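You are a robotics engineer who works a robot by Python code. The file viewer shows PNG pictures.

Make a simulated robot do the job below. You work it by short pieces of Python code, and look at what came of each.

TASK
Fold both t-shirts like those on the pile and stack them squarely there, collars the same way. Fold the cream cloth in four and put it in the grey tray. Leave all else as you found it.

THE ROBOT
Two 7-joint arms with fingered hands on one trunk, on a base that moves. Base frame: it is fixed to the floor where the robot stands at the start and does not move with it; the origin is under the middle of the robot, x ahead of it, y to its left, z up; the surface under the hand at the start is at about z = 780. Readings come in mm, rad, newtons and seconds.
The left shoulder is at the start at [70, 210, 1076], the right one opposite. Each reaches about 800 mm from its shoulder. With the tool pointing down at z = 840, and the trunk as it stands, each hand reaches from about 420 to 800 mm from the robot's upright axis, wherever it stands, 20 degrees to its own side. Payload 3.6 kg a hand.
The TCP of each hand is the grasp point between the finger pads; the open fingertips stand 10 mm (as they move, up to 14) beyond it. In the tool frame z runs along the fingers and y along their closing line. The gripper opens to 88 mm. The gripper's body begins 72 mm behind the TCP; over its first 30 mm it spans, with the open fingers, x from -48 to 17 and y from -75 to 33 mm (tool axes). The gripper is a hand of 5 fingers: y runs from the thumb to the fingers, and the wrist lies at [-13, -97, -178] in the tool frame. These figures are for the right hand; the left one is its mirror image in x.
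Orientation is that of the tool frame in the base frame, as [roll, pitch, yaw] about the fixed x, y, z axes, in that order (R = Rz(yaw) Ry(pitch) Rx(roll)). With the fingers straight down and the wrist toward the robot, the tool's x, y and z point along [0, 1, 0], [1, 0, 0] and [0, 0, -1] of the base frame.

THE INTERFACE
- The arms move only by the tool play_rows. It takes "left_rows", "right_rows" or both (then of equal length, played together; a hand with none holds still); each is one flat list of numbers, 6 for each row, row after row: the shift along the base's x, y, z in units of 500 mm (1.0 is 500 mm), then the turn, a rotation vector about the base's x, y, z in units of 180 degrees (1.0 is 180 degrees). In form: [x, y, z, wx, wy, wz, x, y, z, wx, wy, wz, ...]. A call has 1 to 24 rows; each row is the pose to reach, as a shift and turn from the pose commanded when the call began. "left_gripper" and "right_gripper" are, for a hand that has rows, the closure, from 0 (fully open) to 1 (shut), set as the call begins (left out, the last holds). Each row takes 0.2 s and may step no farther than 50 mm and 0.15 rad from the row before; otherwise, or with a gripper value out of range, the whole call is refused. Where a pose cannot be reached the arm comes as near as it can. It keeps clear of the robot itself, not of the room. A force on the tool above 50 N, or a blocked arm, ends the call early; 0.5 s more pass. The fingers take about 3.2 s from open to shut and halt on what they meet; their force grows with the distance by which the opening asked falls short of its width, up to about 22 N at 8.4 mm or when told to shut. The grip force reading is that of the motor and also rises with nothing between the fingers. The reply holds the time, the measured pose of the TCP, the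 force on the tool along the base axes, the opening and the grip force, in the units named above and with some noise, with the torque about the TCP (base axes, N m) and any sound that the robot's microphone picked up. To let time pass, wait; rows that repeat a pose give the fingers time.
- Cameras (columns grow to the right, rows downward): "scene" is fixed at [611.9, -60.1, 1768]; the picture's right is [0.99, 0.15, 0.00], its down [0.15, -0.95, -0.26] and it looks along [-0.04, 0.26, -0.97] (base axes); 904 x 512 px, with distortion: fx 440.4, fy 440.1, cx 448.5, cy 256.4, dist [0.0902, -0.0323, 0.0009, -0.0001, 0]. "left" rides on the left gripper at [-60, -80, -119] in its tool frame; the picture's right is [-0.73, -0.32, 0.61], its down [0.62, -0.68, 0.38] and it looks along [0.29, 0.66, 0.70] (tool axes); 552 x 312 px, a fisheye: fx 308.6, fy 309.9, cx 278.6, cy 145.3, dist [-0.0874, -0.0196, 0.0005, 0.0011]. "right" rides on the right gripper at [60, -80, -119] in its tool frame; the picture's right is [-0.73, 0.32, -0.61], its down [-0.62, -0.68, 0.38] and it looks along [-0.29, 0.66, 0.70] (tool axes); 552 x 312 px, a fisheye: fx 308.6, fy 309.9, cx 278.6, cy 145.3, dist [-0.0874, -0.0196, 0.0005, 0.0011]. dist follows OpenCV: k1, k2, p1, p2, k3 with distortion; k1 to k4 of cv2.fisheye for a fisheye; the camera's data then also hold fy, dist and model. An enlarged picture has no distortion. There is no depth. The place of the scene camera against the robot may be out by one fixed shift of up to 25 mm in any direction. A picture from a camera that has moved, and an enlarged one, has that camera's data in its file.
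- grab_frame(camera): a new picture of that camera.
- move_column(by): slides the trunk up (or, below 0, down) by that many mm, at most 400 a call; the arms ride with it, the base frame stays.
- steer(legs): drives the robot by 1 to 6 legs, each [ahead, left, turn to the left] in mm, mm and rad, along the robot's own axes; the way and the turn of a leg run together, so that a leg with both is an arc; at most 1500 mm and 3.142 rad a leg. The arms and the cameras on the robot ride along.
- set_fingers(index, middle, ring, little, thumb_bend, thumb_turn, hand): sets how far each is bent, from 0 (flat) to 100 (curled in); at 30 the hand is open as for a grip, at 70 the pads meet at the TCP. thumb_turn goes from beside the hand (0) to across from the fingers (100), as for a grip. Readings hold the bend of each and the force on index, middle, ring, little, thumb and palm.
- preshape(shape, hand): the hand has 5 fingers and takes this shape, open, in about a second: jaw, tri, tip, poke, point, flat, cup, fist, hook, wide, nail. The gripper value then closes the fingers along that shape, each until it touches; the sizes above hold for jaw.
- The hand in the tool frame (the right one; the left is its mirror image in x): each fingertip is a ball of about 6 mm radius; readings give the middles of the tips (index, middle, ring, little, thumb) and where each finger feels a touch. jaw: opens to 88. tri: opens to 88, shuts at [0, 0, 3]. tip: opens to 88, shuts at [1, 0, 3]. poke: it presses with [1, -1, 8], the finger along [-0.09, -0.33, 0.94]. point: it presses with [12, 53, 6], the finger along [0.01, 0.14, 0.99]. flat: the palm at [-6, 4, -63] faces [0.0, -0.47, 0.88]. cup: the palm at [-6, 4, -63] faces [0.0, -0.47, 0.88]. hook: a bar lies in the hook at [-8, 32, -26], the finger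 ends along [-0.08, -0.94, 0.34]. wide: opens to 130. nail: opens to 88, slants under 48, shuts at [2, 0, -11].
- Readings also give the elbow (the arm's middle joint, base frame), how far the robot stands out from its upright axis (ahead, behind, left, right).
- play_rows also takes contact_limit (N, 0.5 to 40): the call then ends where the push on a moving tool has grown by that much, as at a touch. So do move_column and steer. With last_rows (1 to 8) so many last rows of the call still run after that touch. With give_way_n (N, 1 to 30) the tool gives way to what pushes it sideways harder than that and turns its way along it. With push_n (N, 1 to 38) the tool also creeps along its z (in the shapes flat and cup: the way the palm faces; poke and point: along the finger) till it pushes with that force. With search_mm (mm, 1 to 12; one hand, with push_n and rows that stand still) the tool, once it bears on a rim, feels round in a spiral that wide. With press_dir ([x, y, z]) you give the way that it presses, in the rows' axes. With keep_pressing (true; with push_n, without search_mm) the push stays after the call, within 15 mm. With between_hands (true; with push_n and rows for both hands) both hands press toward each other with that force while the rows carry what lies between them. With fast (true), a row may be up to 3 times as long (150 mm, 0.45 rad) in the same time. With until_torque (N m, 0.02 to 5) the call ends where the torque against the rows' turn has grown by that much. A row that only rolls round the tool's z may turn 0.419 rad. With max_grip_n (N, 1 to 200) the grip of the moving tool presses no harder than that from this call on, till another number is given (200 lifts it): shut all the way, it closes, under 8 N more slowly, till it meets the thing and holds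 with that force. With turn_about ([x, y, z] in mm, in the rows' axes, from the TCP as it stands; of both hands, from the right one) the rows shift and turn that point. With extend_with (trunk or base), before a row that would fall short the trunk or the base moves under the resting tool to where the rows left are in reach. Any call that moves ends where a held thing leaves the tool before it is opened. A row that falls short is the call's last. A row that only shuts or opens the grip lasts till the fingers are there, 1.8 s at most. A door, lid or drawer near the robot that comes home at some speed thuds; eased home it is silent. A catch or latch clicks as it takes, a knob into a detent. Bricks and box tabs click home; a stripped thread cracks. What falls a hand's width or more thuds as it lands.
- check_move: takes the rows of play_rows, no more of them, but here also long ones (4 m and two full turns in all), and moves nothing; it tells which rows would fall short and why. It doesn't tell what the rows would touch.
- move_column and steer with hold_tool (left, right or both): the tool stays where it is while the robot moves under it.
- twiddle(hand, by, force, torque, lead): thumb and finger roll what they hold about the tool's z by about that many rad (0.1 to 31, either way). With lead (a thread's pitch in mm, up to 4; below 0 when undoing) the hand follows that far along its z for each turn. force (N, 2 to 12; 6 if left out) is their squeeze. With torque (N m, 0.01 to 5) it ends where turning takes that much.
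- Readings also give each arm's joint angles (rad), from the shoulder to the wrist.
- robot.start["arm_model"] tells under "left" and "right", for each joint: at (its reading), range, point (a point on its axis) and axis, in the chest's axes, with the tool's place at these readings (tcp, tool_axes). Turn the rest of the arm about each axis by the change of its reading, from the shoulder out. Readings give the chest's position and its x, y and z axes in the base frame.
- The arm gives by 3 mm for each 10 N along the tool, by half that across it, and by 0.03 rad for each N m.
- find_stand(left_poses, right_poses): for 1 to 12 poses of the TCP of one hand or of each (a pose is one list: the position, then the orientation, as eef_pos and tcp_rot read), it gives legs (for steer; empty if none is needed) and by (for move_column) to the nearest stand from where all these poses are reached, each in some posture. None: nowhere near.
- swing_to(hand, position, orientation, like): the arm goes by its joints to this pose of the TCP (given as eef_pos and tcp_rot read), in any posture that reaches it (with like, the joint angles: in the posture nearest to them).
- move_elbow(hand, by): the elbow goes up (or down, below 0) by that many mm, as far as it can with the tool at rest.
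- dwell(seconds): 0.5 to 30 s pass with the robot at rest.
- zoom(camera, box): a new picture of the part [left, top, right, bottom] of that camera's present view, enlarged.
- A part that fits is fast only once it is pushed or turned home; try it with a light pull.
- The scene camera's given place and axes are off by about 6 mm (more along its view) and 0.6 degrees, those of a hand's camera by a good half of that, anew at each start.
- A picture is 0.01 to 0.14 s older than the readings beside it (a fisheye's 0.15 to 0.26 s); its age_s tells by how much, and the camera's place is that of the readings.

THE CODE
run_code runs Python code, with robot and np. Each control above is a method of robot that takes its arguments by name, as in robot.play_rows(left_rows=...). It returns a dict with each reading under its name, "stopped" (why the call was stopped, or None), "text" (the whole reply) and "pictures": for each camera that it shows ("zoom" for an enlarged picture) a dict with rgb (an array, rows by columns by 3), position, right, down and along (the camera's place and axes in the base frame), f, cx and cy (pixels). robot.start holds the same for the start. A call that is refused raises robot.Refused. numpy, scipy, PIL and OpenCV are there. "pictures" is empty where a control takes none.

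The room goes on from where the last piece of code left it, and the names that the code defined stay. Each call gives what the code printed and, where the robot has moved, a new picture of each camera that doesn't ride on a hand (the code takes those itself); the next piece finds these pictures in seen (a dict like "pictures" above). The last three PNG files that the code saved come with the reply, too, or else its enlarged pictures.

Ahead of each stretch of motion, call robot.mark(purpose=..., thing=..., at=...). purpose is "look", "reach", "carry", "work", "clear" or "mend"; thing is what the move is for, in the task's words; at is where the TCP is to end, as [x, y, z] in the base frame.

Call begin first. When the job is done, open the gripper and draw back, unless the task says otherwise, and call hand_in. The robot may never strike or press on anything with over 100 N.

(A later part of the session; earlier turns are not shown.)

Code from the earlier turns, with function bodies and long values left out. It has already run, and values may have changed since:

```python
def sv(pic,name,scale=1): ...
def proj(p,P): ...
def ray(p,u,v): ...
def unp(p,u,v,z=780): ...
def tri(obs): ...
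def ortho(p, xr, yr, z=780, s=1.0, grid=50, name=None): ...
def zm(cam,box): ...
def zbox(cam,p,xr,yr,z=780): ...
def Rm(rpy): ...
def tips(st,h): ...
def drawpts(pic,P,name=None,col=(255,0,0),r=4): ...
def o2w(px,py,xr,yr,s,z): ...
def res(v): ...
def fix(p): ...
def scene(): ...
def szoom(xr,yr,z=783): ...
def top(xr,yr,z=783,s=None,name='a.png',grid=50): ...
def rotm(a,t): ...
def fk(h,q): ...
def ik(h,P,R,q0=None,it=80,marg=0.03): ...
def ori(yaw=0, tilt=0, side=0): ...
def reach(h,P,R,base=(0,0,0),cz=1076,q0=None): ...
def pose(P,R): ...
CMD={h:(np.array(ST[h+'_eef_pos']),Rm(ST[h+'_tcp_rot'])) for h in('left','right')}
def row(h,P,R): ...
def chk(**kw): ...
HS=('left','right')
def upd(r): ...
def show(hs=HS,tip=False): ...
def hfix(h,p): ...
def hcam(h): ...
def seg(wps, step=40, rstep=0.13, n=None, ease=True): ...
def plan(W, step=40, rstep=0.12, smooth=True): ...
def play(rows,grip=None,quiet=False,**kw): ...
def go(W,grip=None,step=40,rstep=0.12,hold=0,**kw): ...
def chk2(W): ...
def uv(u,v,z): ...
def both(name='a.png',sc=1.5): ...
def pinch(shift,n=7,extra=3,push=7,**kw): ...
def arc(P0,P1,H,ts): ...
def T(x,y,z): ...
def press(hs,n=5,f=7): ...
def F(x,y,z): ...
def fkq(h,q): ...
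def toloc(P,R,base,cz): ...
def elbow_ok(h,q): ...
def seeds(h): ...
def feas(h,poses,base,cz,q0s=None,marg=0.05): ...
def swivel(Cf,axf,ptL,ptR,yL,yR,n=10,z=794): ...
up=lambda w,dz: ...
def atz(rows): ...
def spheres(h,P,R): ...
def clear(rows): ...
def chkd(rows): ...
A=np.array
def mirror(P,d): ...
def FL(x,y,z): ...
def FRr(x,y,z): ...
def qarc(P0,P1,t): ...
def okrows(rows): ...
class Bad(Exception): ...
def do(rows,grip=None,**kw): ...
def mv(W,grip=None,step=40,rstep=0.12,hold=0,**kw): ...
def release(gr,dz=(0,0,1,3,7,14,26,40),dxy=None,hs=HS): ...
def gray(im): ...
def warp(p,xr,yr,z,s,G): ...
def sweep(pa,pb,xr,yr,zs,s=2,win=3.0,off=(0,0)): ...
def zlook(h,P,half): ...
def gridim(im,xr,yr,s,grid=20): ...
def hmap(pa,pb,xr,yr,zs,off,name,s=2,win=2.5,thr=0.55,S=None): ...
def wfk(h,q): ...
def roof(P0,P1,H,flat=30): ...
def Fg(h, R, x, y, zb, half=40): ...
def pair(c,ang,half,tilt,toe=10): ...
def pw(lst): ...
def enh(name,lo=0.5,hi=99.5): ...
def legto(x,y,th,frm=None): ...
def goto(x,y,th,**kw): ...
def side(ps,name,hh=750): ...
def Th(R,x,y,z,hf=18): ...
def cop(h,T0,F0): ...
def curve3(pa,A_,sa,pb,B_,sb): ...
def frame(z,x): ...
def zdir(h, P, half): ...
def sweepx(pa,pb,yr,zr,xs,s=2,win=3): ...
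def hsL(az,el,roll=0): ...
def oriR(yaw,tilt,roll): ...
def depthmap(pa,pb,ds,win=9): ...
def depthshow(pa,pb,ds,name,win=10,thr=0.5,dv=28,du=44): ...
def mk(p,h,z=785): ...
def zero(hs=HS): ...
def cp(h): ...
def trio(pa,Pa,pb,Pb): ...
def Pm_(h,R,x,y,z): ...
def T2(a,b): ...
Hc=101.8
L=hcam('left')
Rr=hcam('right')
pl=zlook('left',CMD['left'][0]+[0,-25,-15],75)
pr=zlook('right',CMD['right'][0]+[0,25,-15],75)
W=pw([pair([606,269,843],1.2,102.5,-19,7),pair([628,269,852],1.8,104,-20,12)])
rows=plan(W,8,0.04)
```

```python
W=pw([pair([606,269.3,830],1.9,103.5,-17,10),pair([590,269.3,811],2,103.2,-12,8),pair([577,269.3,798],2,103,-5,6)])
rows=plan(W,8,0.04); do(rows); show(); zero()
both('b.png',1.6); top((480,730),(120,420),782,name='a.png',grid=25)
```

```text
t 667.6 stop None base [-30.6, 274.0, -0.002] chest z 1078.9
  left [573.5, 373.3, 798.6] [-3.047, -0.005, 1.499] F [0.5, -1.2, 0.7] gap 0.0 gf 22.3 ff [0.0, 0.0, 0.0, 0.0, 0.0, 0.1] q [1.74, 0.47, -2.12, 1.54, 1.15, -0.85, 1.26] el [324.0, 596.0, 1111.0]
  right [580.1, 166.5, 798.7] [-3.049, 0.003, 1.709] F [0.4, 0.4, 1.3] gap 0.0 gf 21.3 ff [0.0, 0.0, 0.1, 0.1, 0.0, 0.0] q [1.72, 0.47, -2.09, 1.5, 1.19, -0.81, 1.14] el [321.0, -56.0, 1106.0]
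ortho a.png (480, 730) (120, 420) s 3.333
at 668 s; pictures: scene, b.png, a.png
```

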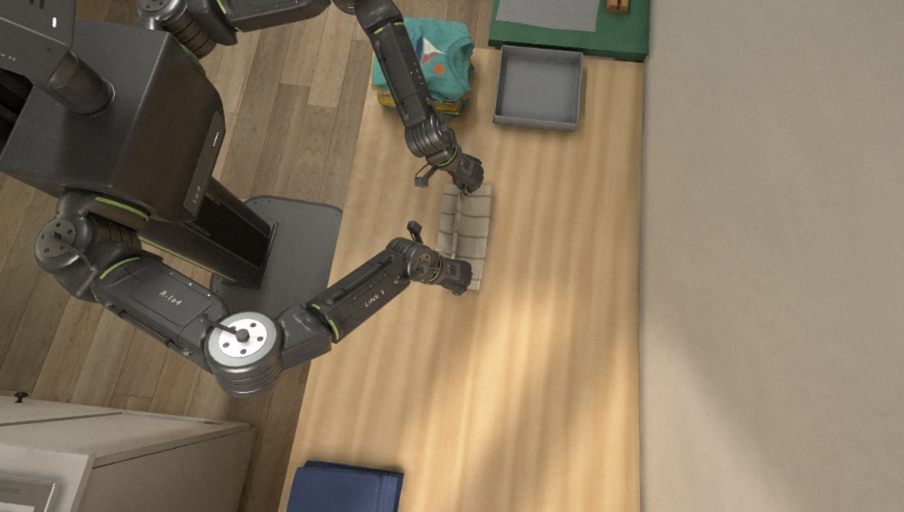

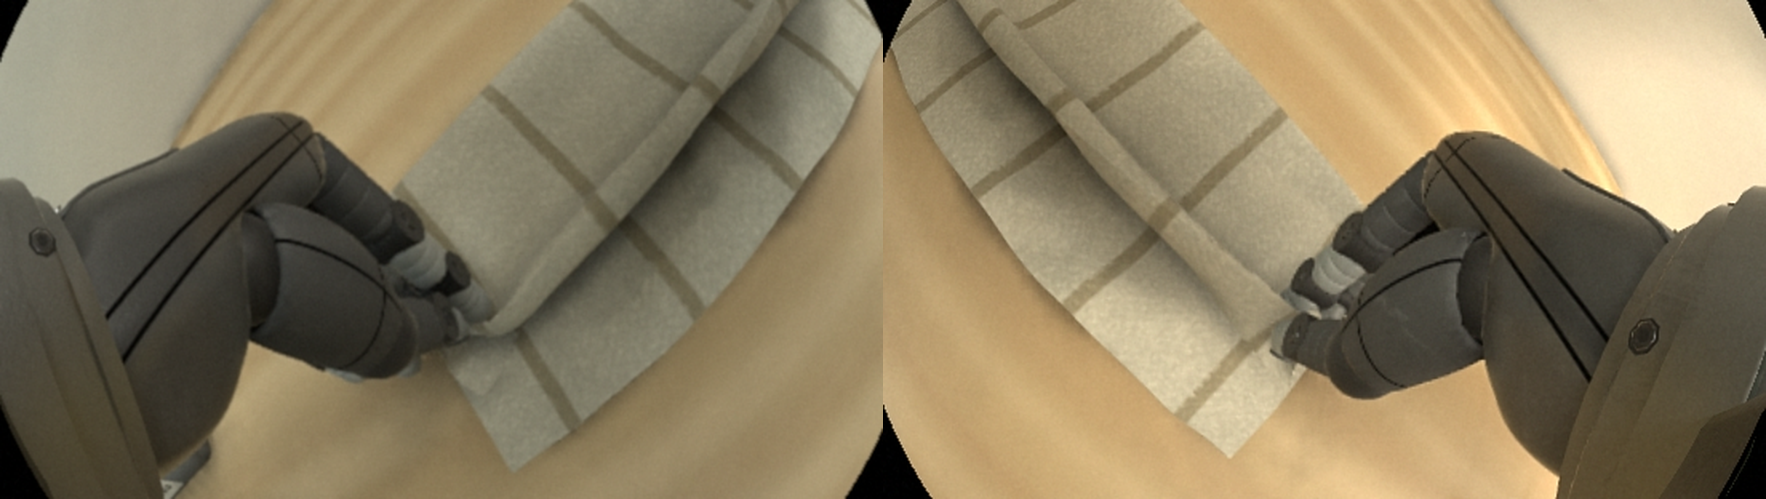

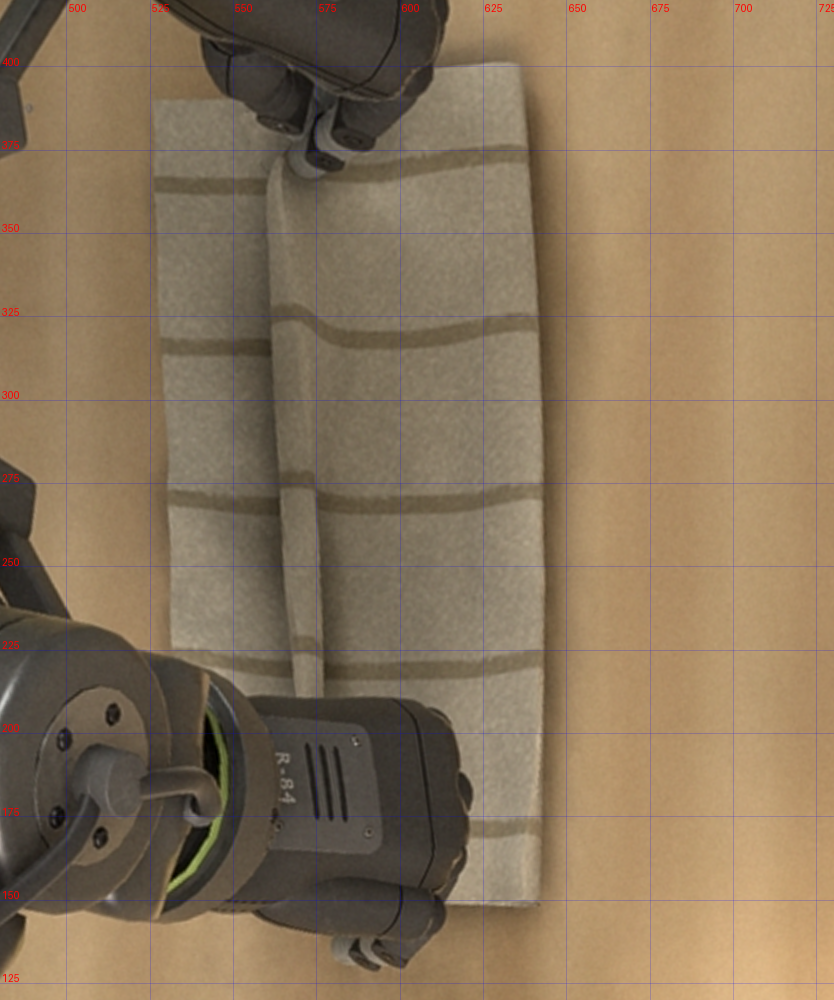

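```python
RRs={'left':ori(-4,0.5),'right':ori(7,0.3)}
r=play({h:[(CMD[h][0]+[0,0,-3],RRs[h])]*4 for h in HS},push_n=5,quiet=True); show(); cp('left'); cp('right')
tot={'left':24,'right':36}
rows={h:[(CMD[h][0]-np.r_[RRs[h][:2,1],0]*min(tot[h]/2,2.75*max(0,i)),RRs[h]) for i in range(9)] for h in HS}
r=play(rows,grip={h:1-tot[h]/88 for h in HS},push_n=5,quiet=True); show(tip=True); cp('left'); cp('right')
both('b.png',1.6); top((480,730),(120,420),782,name='a.png',grid=25)
```

```text
t 668.8 stop None base [-30.6, 274.0, -0.002] chest z 1079.1
  left [572.6, 372.9, 794.4] [3.126, 0.004, 1.499] F [-0.1, -0.3, 4.8] gap 0.0 gf 21.8 ff [0.1, 0.0, 0.0, 0.0, 0.1, 0.1] q [1.72, 0.5, -2.12, 1.62, 0.93, -0.84, 1.44] el [321.0, 606.0, 1105.0]
  right [579.4, 166.5, 795.1] [3.131, -0.005, 1.698] F [1.2, 0.1, 5.3] gap 0.0 gf 21.5 ff [0.0, 0.0, 0.0, 0.0, 0.0, 0.1] q [1.7, 0.51, -2.1, 1.58, 0.97, -0.79, 1.32] el [317.0, -66.0, 1100.0]
left centre of pressure (tool x,y) 11.9 12.6 F [ 0.8 -0.5 -4. ] T [-0.046  0.056  0.013]
right centre of pressure (tool x,y) 6.6 -37.6 F [-0.4  0.9 -3.9] T [ 0.14   0.023 -0.044]
t 671.0 stop None base [-30.6, 274.0, -0.002] chest z 1079.0
  left [561.3, 373.5, 790.5] [3.135, -0.003, 1.497] F [1.1, -0.8, 5.2] gap 24.6 gf 0.0 ff [0.1, 0.1, 0.0, 0.1, 0.1, 0.1] q [1.71, 0.52, -2.12, 1.67, 0.9, -0.87, 1.47] el [319.0, 610.0, 1103.0]
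    tips [[578.6, 367.1, 787.8], [580.1, 382.1, 788.2], [580.8, 394.1, 790.9], [583.3, 408.2, 802.1], [543.2, 375.7, 787.3]]
  right [561.9, 164.5, 791.4] [3.136, 0.003, 1.69] F [1.0, -0.5, 3.1] gap 37.3 gf 0.1 ff [0.0, 0.0, 0.1, 0.1, 0.0, 0.0] q [1.7, 0.53, -2.1, 1.66, 0.92, -0.84, 1.38] el [314.0, -74.0, 1100.0]
    tips [[584.9, 171.9, 788.7], [586.8, 158.6, 788.2], [587.8, 143.9, 791.4], [592.4, 131.4, 801.5], [536.9, 161.8, 789.6]]
left centre of pressure (tool x,y) -2.1 7.8 F [ 0.5  0.7 -4.4] T [-0.041 -0.005  0.042]
right centre of pressure (tool x,y) -1.3 64.2 F [-1.   0.6 -1.8] T [-0.118 -0.011  0.024]
ortho a.png (480, 730) (120, 420) s 3.333
at 671 s; pictures: scene, b.png, a.png
```

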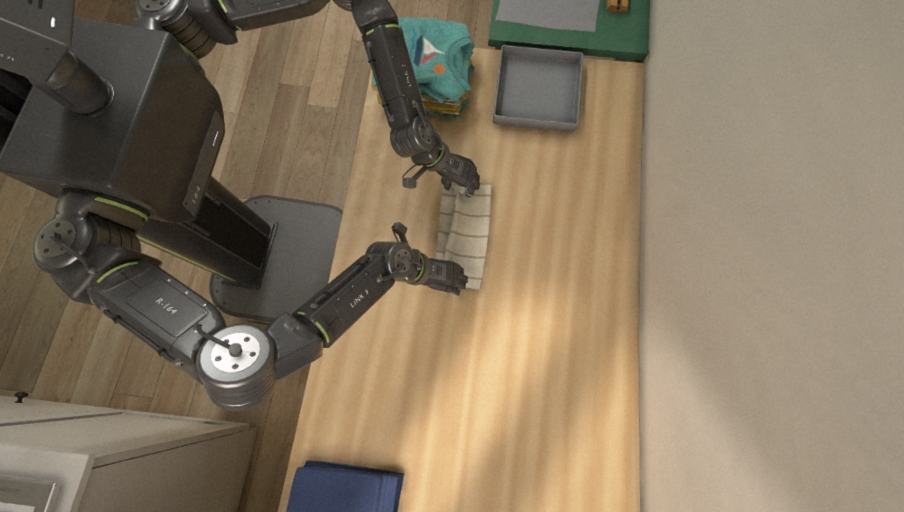

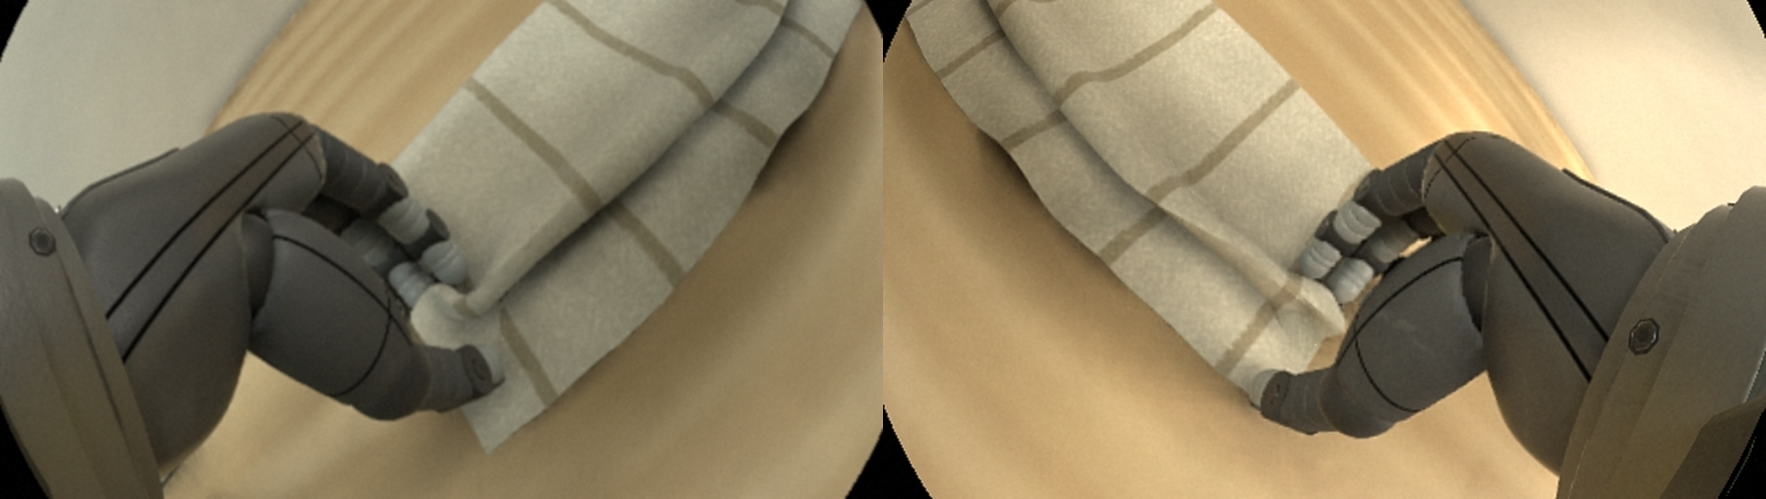

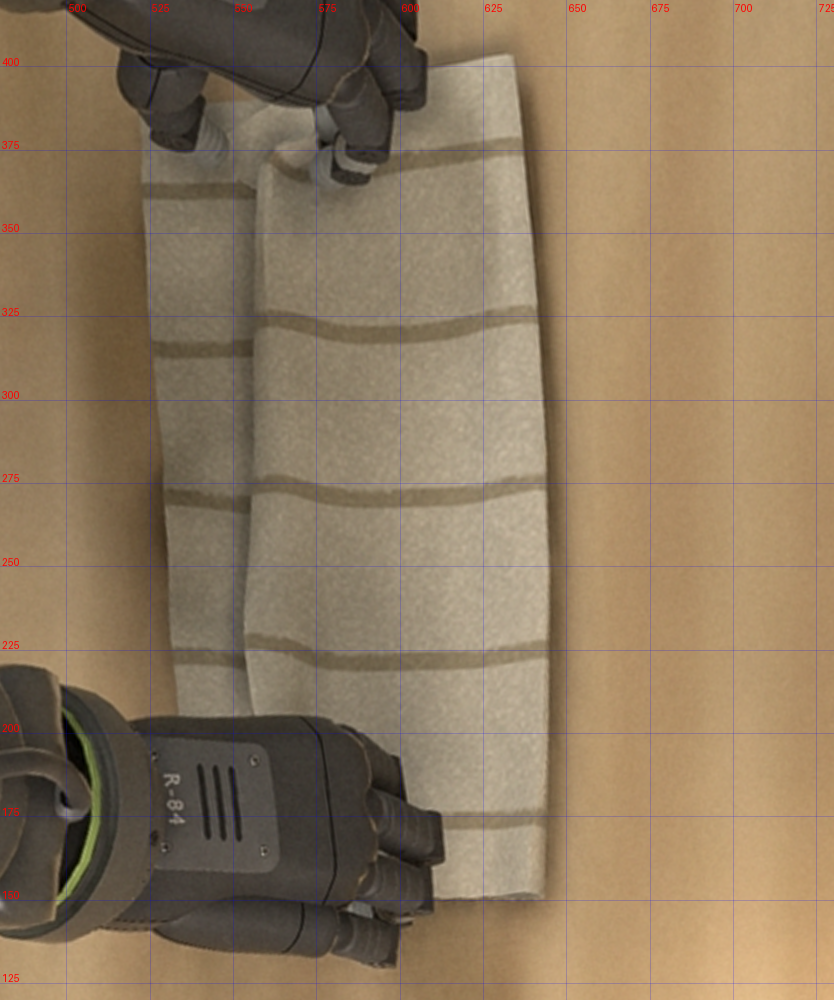

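```python
pl=zlook('left',[560,350,790],90); pr=zlook('right',[560,190,790],90)
side([pl,pr],'b.png',750); enh('b.png')
pl2=zlook('left',[560,240,790],70); pr2=zlook('right',[560,310,790],70)
side([pl2,pr2],'c.png',750); enh('c.png')
side([szoom((510,660),(140,410),790)],'a.png',900)
```

```text
at 671 s; pictures: b.png, c.png, a.png
```

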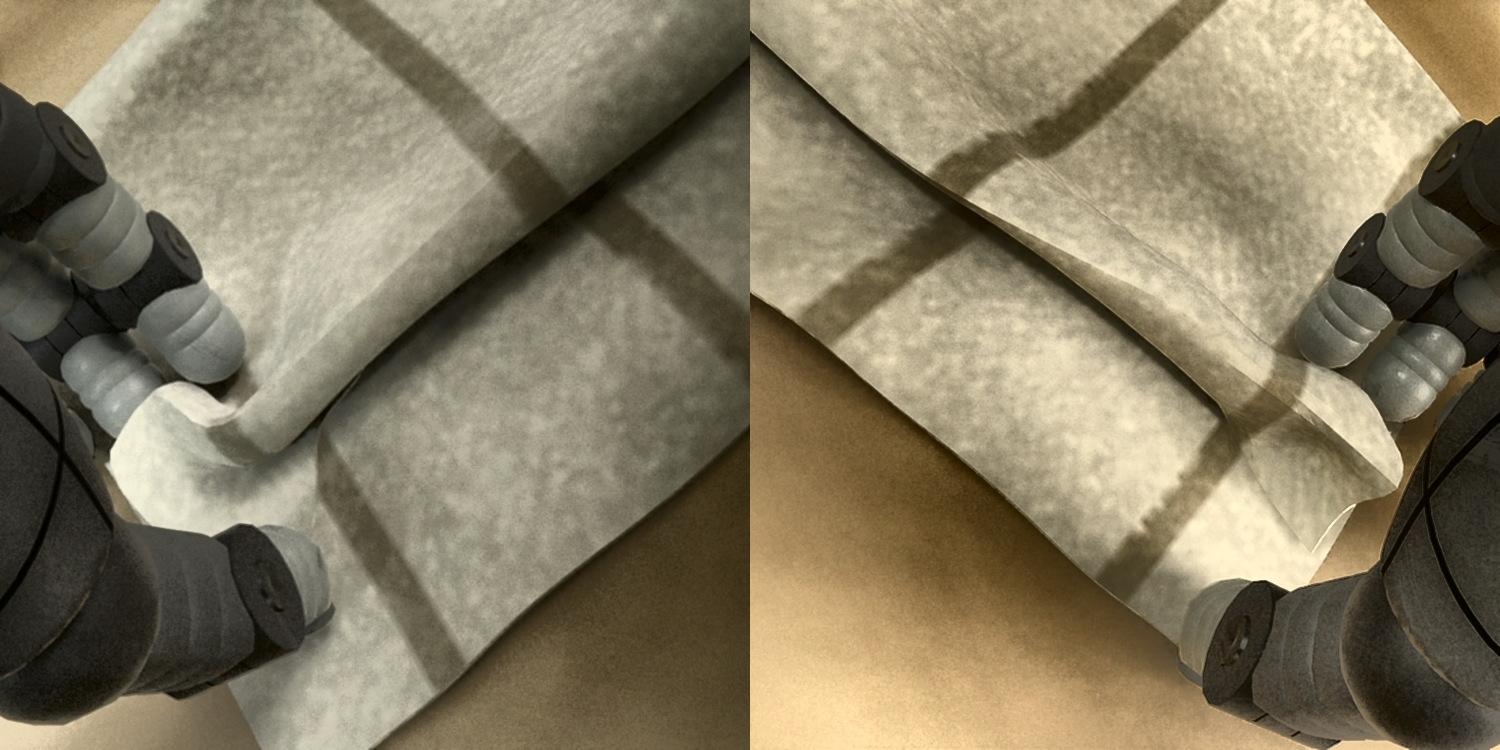

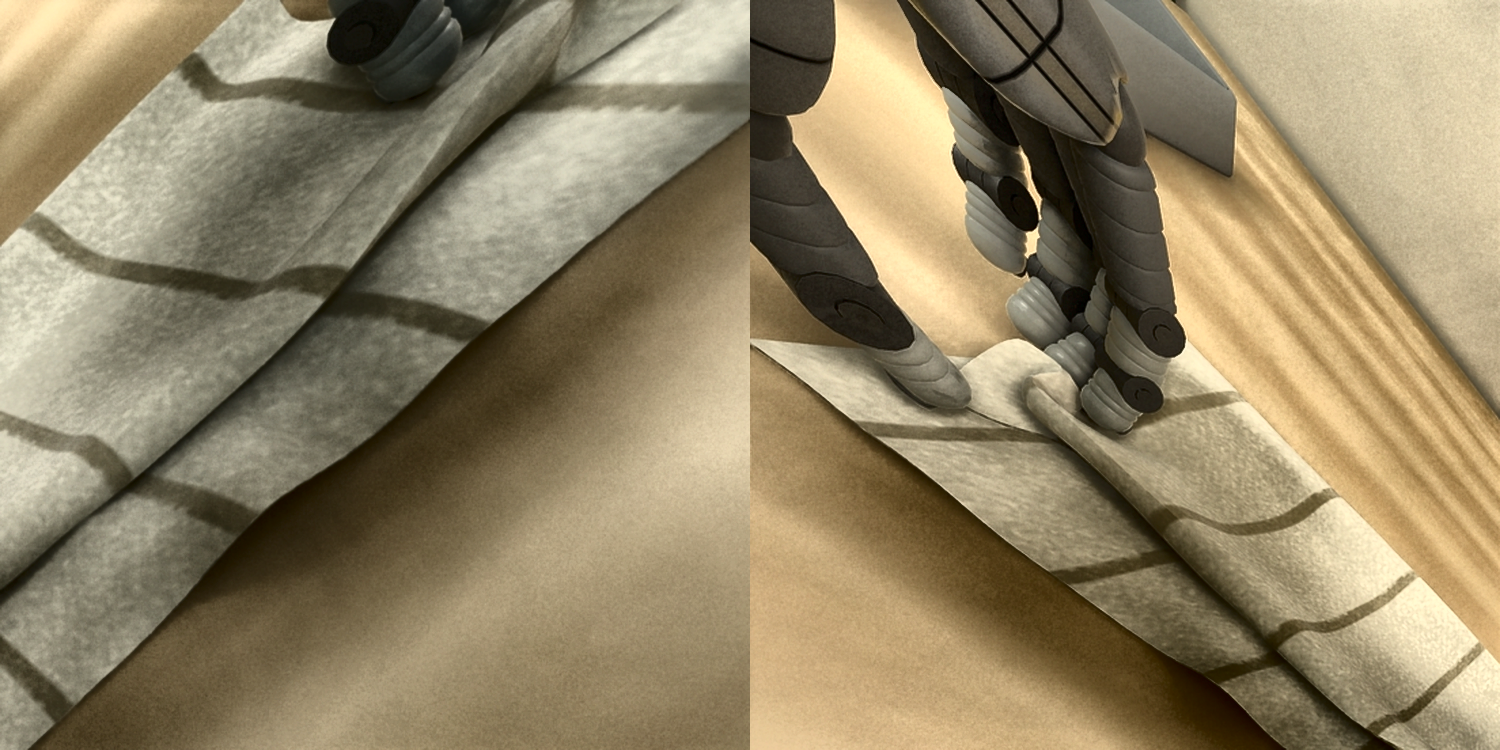

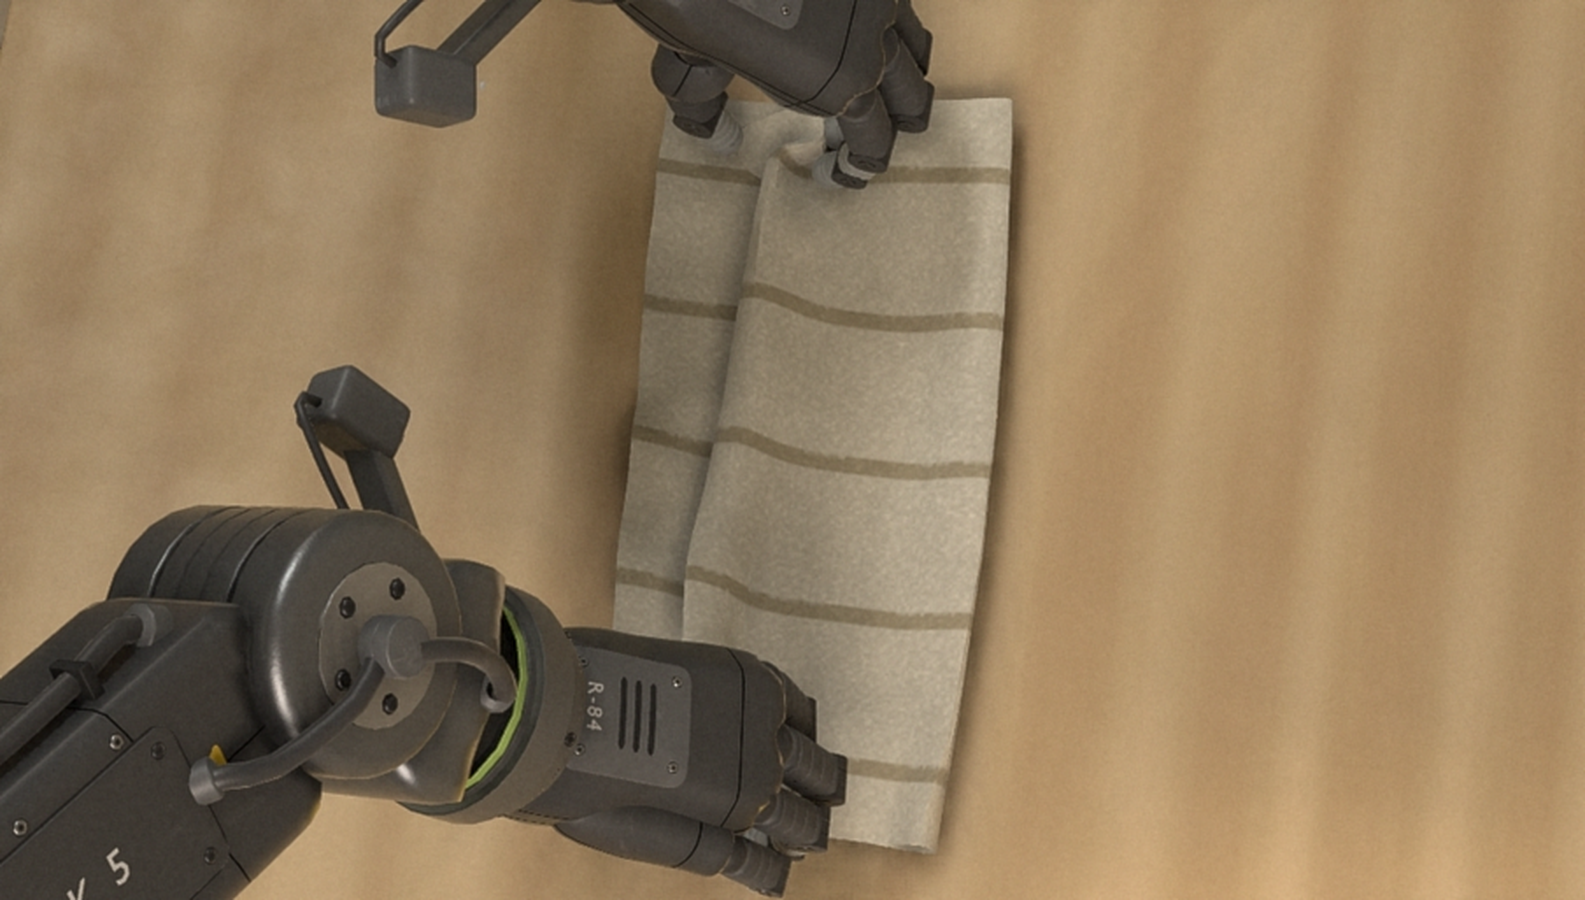

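```python
pl=zlook('left',[555,372,785],75); pr=zlook('right',[560,165,785],75)
ortho(pl,(515,605),(330,405),784,8,10,'a.png'); enh('a.png'); ortho(pr,(515,605),(135,210),784,8,10,'b.png'); enh('b.png')
sc=pr2['rgb'].shape[0]/750
for nm,(u,v) in {'edge@thumb':(970-750,408),'edge s1':(1060-750,441),'side':(968-750,362)}.items(): print(nm,unp(pr2,u*sc,v*sc,784).round(0))
```

```text
edge@thumb [546. 372. 784.]
edge s1 [559. 361. 784.]
side [558. 389. 784.]
at 671 s; pictures: a.png, b.png
```

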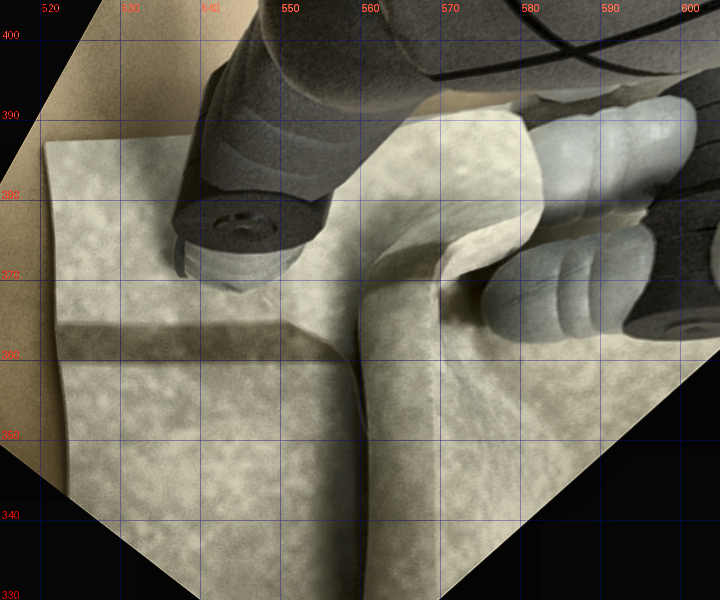

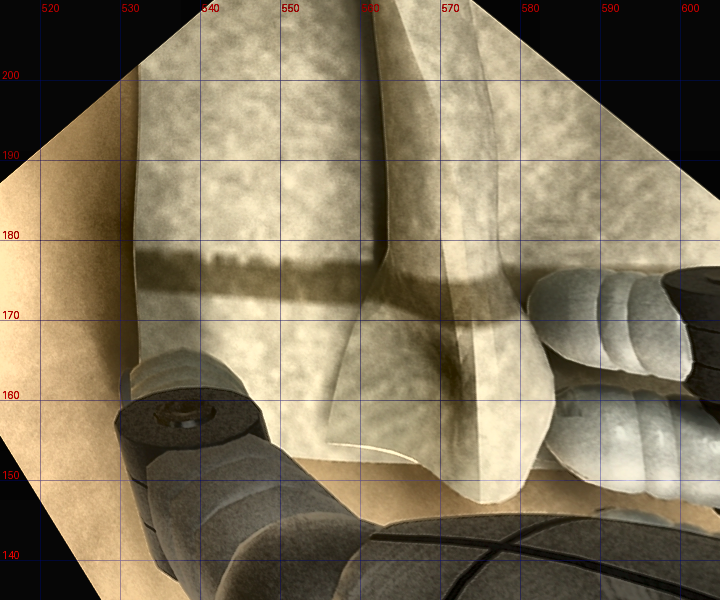

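```python
robot.mark(purpose='mend',thing='cream cloth, draw the top corners flat',at=[568,160,791])
RRs={'left':ori(-8,1.2),'right':ori(8,1.8)}
W={'left':[(A([563,374,802.]),RRs['left']),(A([568,377,806.]),RRs['left']),(A([569,377.5,795.]),RRs['left'])],
   'right':[(A([566,164,806.]),RRs['right']),(A([578,163,812.]),RRs['right']),(A([580.5,162.5,795.]),RRs['right'])]}
rows=plan(W,7,0.05); do(rows,{'right':0.74})
press(HS,5,7); show(tip=True); cp('left'); cp('right')
pl=zlook('left',[560,365,785],75); pr=zlook('right',[565,170,785],75); side([pl,pr],'b.png',700)
```

```text
t 675.2 stop None base [-30.6, 274.0, -0.002] chest z 1079.1
  left [567.8, 377.6, 790.8] [3.122, -0.002, 1.436] F [-0.9, 0.0, 6.8] gap 25.4 gf 0.2 ff [0.1, 0.0, 0.0, 0.0, 0.1, 0.0] q [1.7, 0.53, -2.12, 1.64, 0.9, -0.8, 1.39] el [317.0, 615.0, 1100.0]
    tips [[584.7, 370.2, 788.3], [587.1, 385.1, 788.8], [588.5, 397.0, 791.4], [591.8, 411.0, 802.7], [549.0, 380.7, 788.6]]
  right [581.1, 162.8, 791.6] [3.114, 0.003, 1.709] F [0.1, -1.3, 8.7] gap 22.8 gf 0.0 ff [0.1, 0.1, 0.1, 0.0, 0.1, 0.0] q [1.67, 0.52, -2.08, 1.58, 0.92, -0.79, 1.32] el [316.0, -70.0, 1093.0]
    tips [[597.0, 170.9, 789.4], [599.6, 156.3, 788.8], [601.1, 141.9, 792.2], [604.6, 130.4, 802.4], [564.2, 159.6, 789.4]]
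left centre of pressure (tool x,y) -8.7 -12.4 F [ 1.1 -1.3 -6.1] T [ 0.087 -0.043  0.012]
right centre of pressure (tool x,y) 8.7 -1.7 F [-1.7 -0.2 -7.4] T [ 0.014  0.049 -0.024]
at 675 s; pictures: scene, b.png
```

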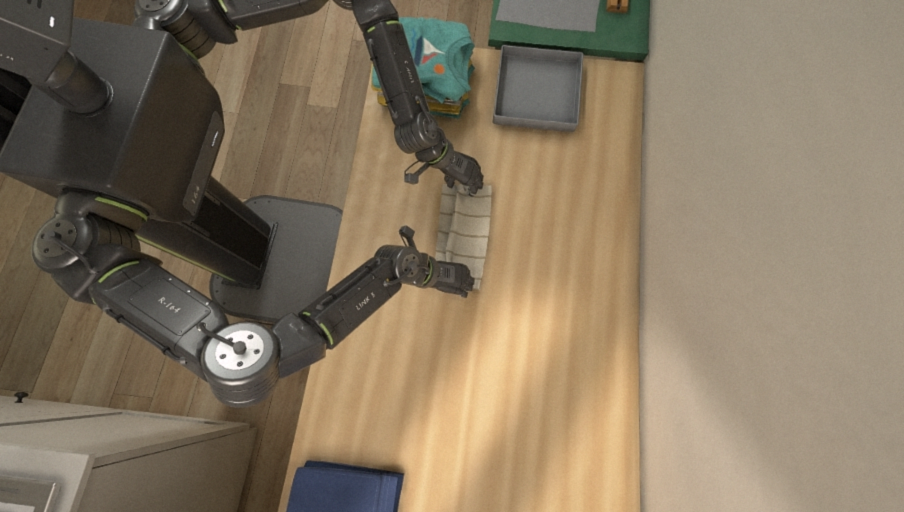

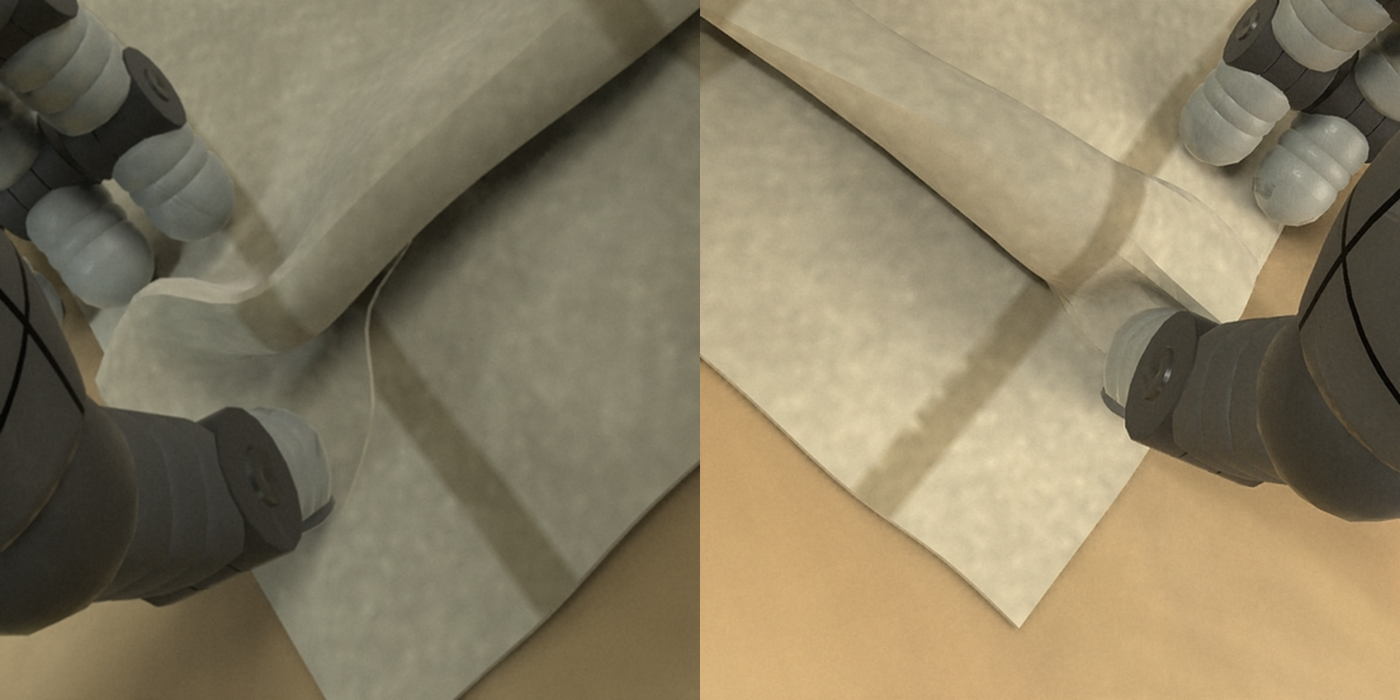

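```python
tot={'left':19,'right':23}; g0={'left':24.6,'right':22.8}
rows={h:[(CMD[h][0]-np.r_[RRs[h][:2,1],0]*min(tot[h]/2,2.75*(i+0.7)),RRs[h]) for i in range(7)] for h in HS}
r=play(rows,grip={h:1-(g0[h]+tot[h])/88 for h in HS},push_n=7.5,quiet=True); show(tip=True); cp('left'); cp('right')
both('b.png',1.6); top((480,730),(120,420),782,name='a.png',grid=25)
```

```text
t 677.2 stop None base [-30.6, 274.0, -0.002] chest z 1079.0
  left [558.9, 378.6, 790.0] [3.121, 0.005, 1.433] F [1.3, -0.1, 5.4] gap 29.2 gf 1.3 ff [0.0, 0.1, 0.0, 0.1, 0.0, 0.1] q [1.7, 0.56, -2.11, 1.69, 0.87, -0.82, 1.41] el [313.0, 622.0, 1100.0]
    tips [[575.8, 371.1, 787.6], [581.6, 384.2, 787.9], [577.6, 399.3, 790.3], [581.4, 412.3, 800.9], [542.1, 381.0, 788.4]]
  right [570.9, 161.9, 790.9] [3.103, -0.007, 1.711] F [1.8, -1.1, 8.0] gap 26.1 gf 0.5 ff [0.1, 0.1, 0.1, 0.1, 0.1, 0.0] q [1.67, 0.55, -2.07, 1.64, 0.87, -0.8, 1.36] el [312.0, -79.0, 1092.0]
    tips [[586.8, 170.0, 789.0], [594.3, 156.1, 788.1], [588.4, 141.4, 792.0], [591.9, 128.8, 801.6], [555.9, 159.9, 789.0]]
left centre of pressure (tool x,y) -4.9 13.6 F [ 1.2  0.9 -4.6] T [-0.071 -0.012  0.012]
right centre of pressure (tool x,y) 21.0 4.7 F [-1.6  1.6 -6.6] T [-0.046  0.124 -0.05 ]
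ortho a.png (480, 730) (120, 420) s 3.333
at 677 s; pictures: scene, b.png, a.png
```

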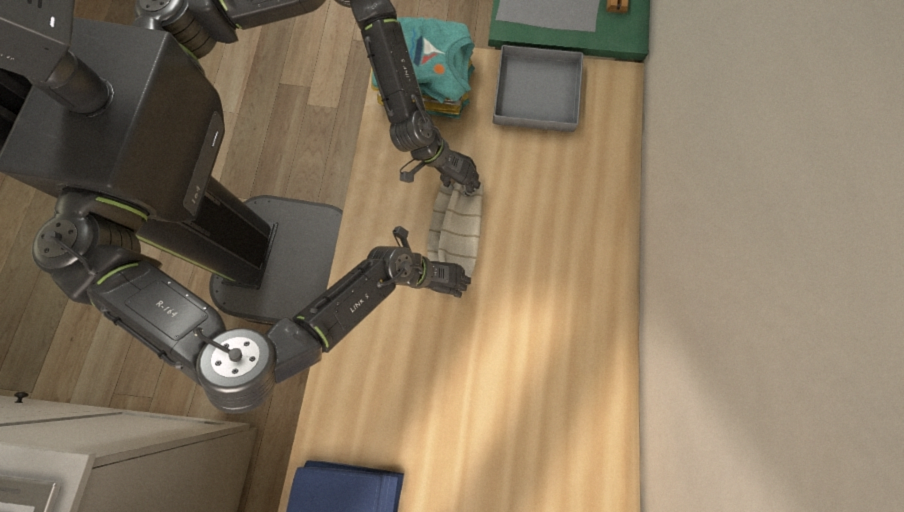

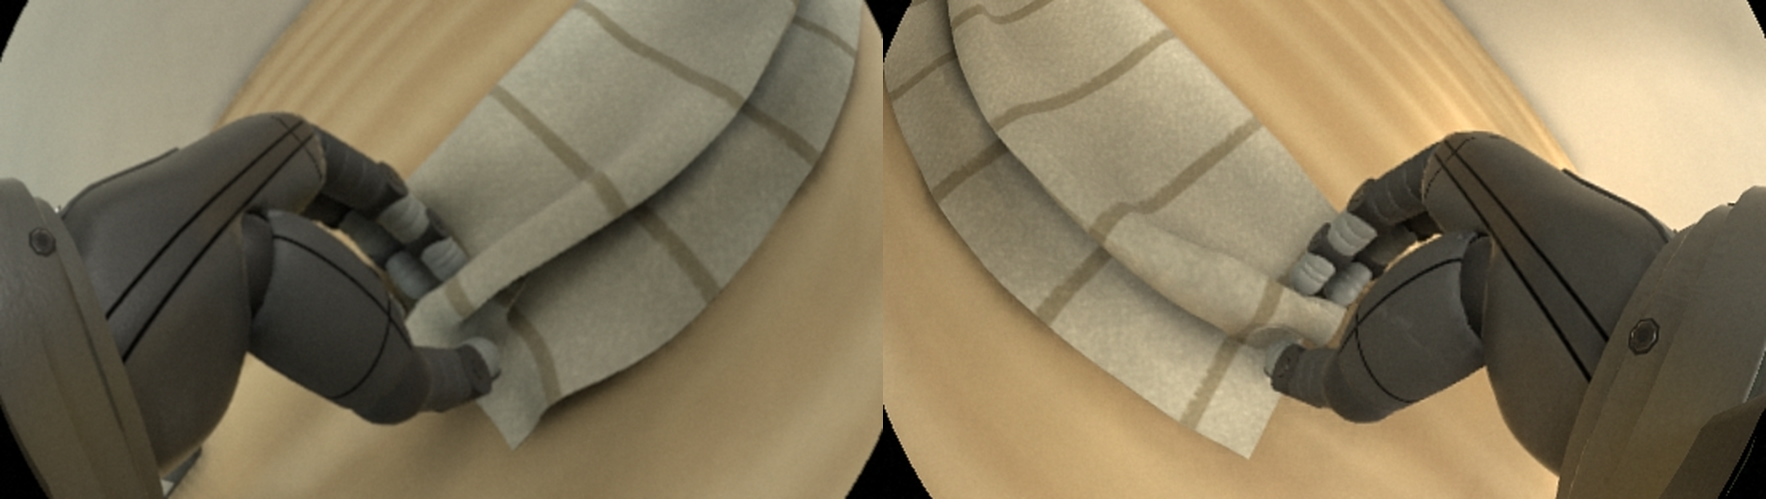

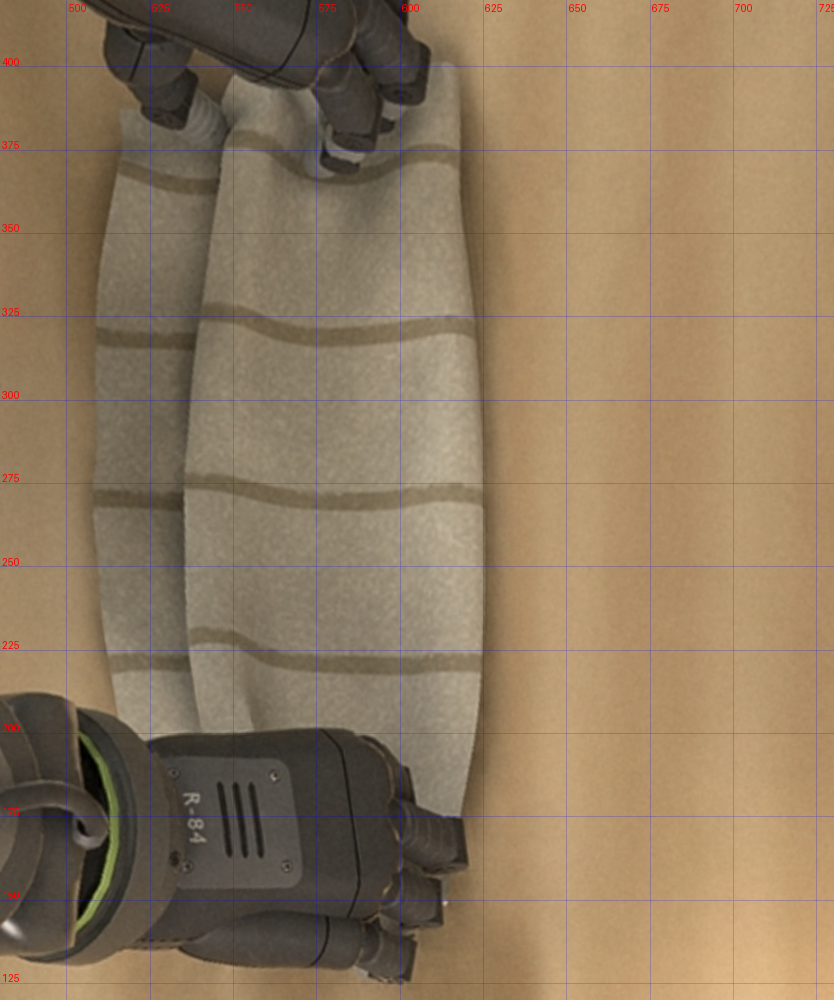

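```python
rows={h:[(CMD[h][0]+[0,0,z],RRs[h]) for z in (3,8,16,27,38)] for h in HS}
r=play(rows,grip={h:0.62 for h in HS},quiet=True); show(tip=True); zero()
pl=zlook('left',[550,345,785],100); pr=zlook('right',[555,195,785],100); side([pl,pr],'b.png',750); enh('b.png')
top((480,730),(120,420),782,name='a.png',grid=25)
```

```text
t 678.8 stop None base [-30.6, 274.0, -0.002] chest z 1078.9
  left [559.1, 378.8, 824.7] [3.122, -0.003, 1.433] F [-0.9, -0.5, -0.8] gap 32.8 gf 0.1 ff [0.1, 0.0, 0.0, 0.1, 0.0, 0.1] q [1.77, 0.58, -2.09, 1.73, 0.96, -0.86, 1.35] el [308.0, 628.0, 1119.0]
    tips [[580.2, 370.8, 822.0], [583.0, 384.2, 822.5], [585.5, 398.8, 825.3], [588.3, 411.2, 835.5], [536.2, 381.6, 820.9]]
  right [570.6, 160.9, 825.3] [3.117, 0.002, 1.71] F [0.1, -1.0, 0.4] gap 33.5 gf 0.1 ff [0.0, 0.1, 0.0, 0.0, 0.0, 0.1] q [1.74, 0.57, -2.05, 1.67, 0.98, -0.86, 1.29] el [307.0, -84.0, 1111.0]
    tips [[593.0, 168.9, 823.0], [593.9, 155.1, 822.3], [596.9, 141.4, 826.0], [599.2, 128.8, 836.2], [547.1, 158.0, 821.7]]
ortho a.png (480, 730) (120, 420) s 3.333
at 679 s; pictures: scene, b.png, a.png
```

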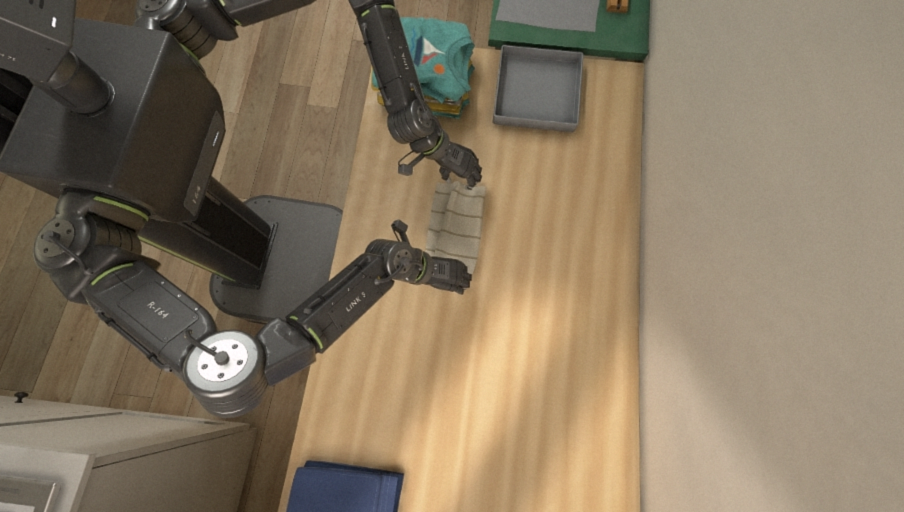

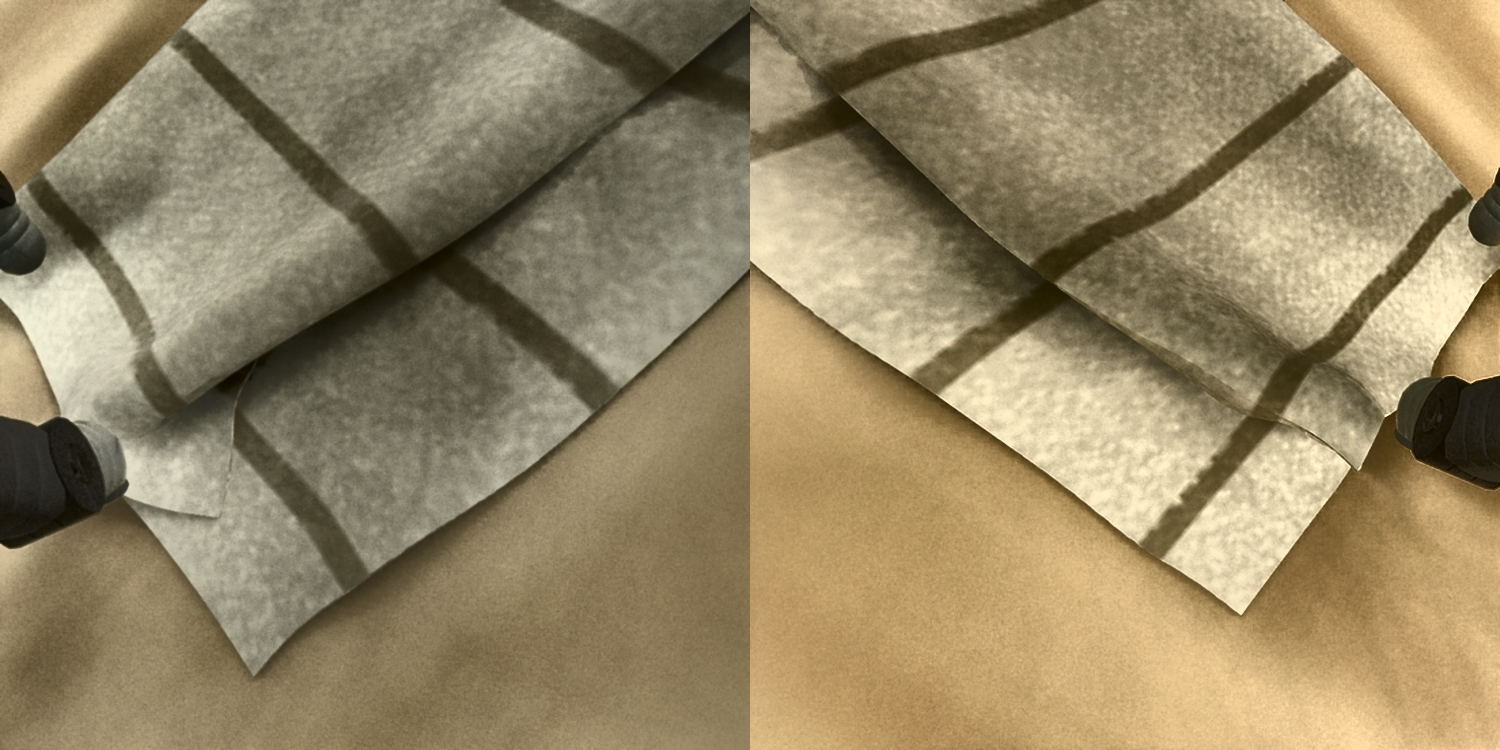

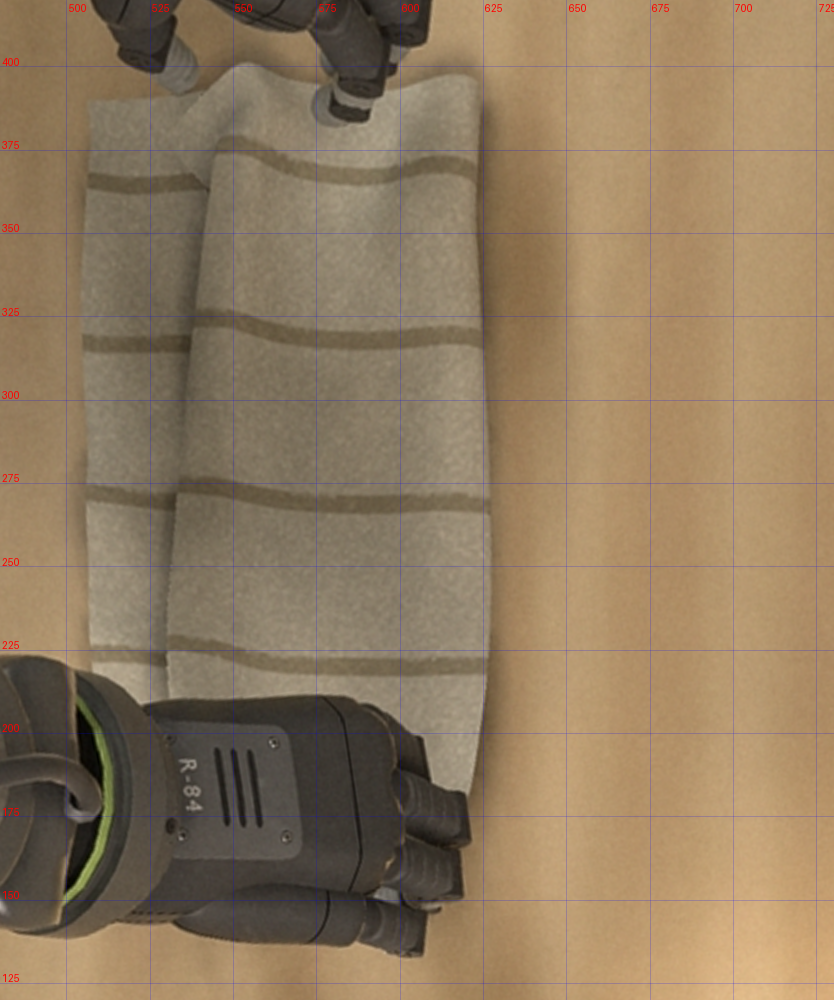

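```python
robot.mark(purpose='mend',thing='cream cloth, hang it from the fold to open the curled edge',at=[612,168,791])
RRs={'left':ori(-4,-2),'right':ori(-2,-2)}
W={'left':[(A([595,375,834.]),ori(-6,0)),(A([617,373,824.]),RRs['left'])],'right':[(A([598,165,834.]),ori(3,0)),(A([612,167,824.]),RRs['right'])]}
mv(W,{'left':0.66,'right':0.66},step=14,rstep=0.05); show(tip=True); zero()
pl=zlook('left',[615,365,785],70); pr=zlook('right',[612,175,785],70); side([mk(pl,'left',783),mk(pr,'right',783)],'b.png',650)
top((480,730),(120,420),790,name='a.png',grid=25)
```

```text
t 680.3 stop None base [-30.6, 274.0, -0.002] chest z 1077.7
  left [616.9, 373.4, 823.8] [-3.11, 0.0, 1.496] F [-0.7, -0.2, 0.2] gap 30.7 gf 0.2 ff [0.0, 0.1, 0.0, 0.1, 0.0, 0.1] q [1.73, 0.43, -2.06, 1.39, 1.2, -0.82, 1.14] el [328.0, 585.0, 1110.0]
    tips [[637.5, 366.6, 819.9], [637.9, 381.3, 820.1], [639.2, 394.8, 822.9], [642.9, 407.2, 833.0], [594.9, 375.1, 822.5]]
  right [611.0, 167.9, 823.9] [-3.107, 0.004, 1.538] F [0.4, -1.2, 0.9] gap 30.7 gf 0.2 ff [0.0, 0.0, 0.0, 0.1, 0.1, 0.1] q [1.71, 0.42, -2.03, 1.41, 1.14, -0.92, 1.27] el [327.0, -41.0, 1107.0]
    tips [[632.1, 172.6, 819.9], [631.8, 158.7, 820.6], [632.6, 144.3, 823.8], [633.4, 131.0, 834.6], [589.0, 169.3, 823.1]]
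ortho a.png (480, 730) (120, 420) s 3.333
at 680 s; pictures: scene, b.png, a.png
```

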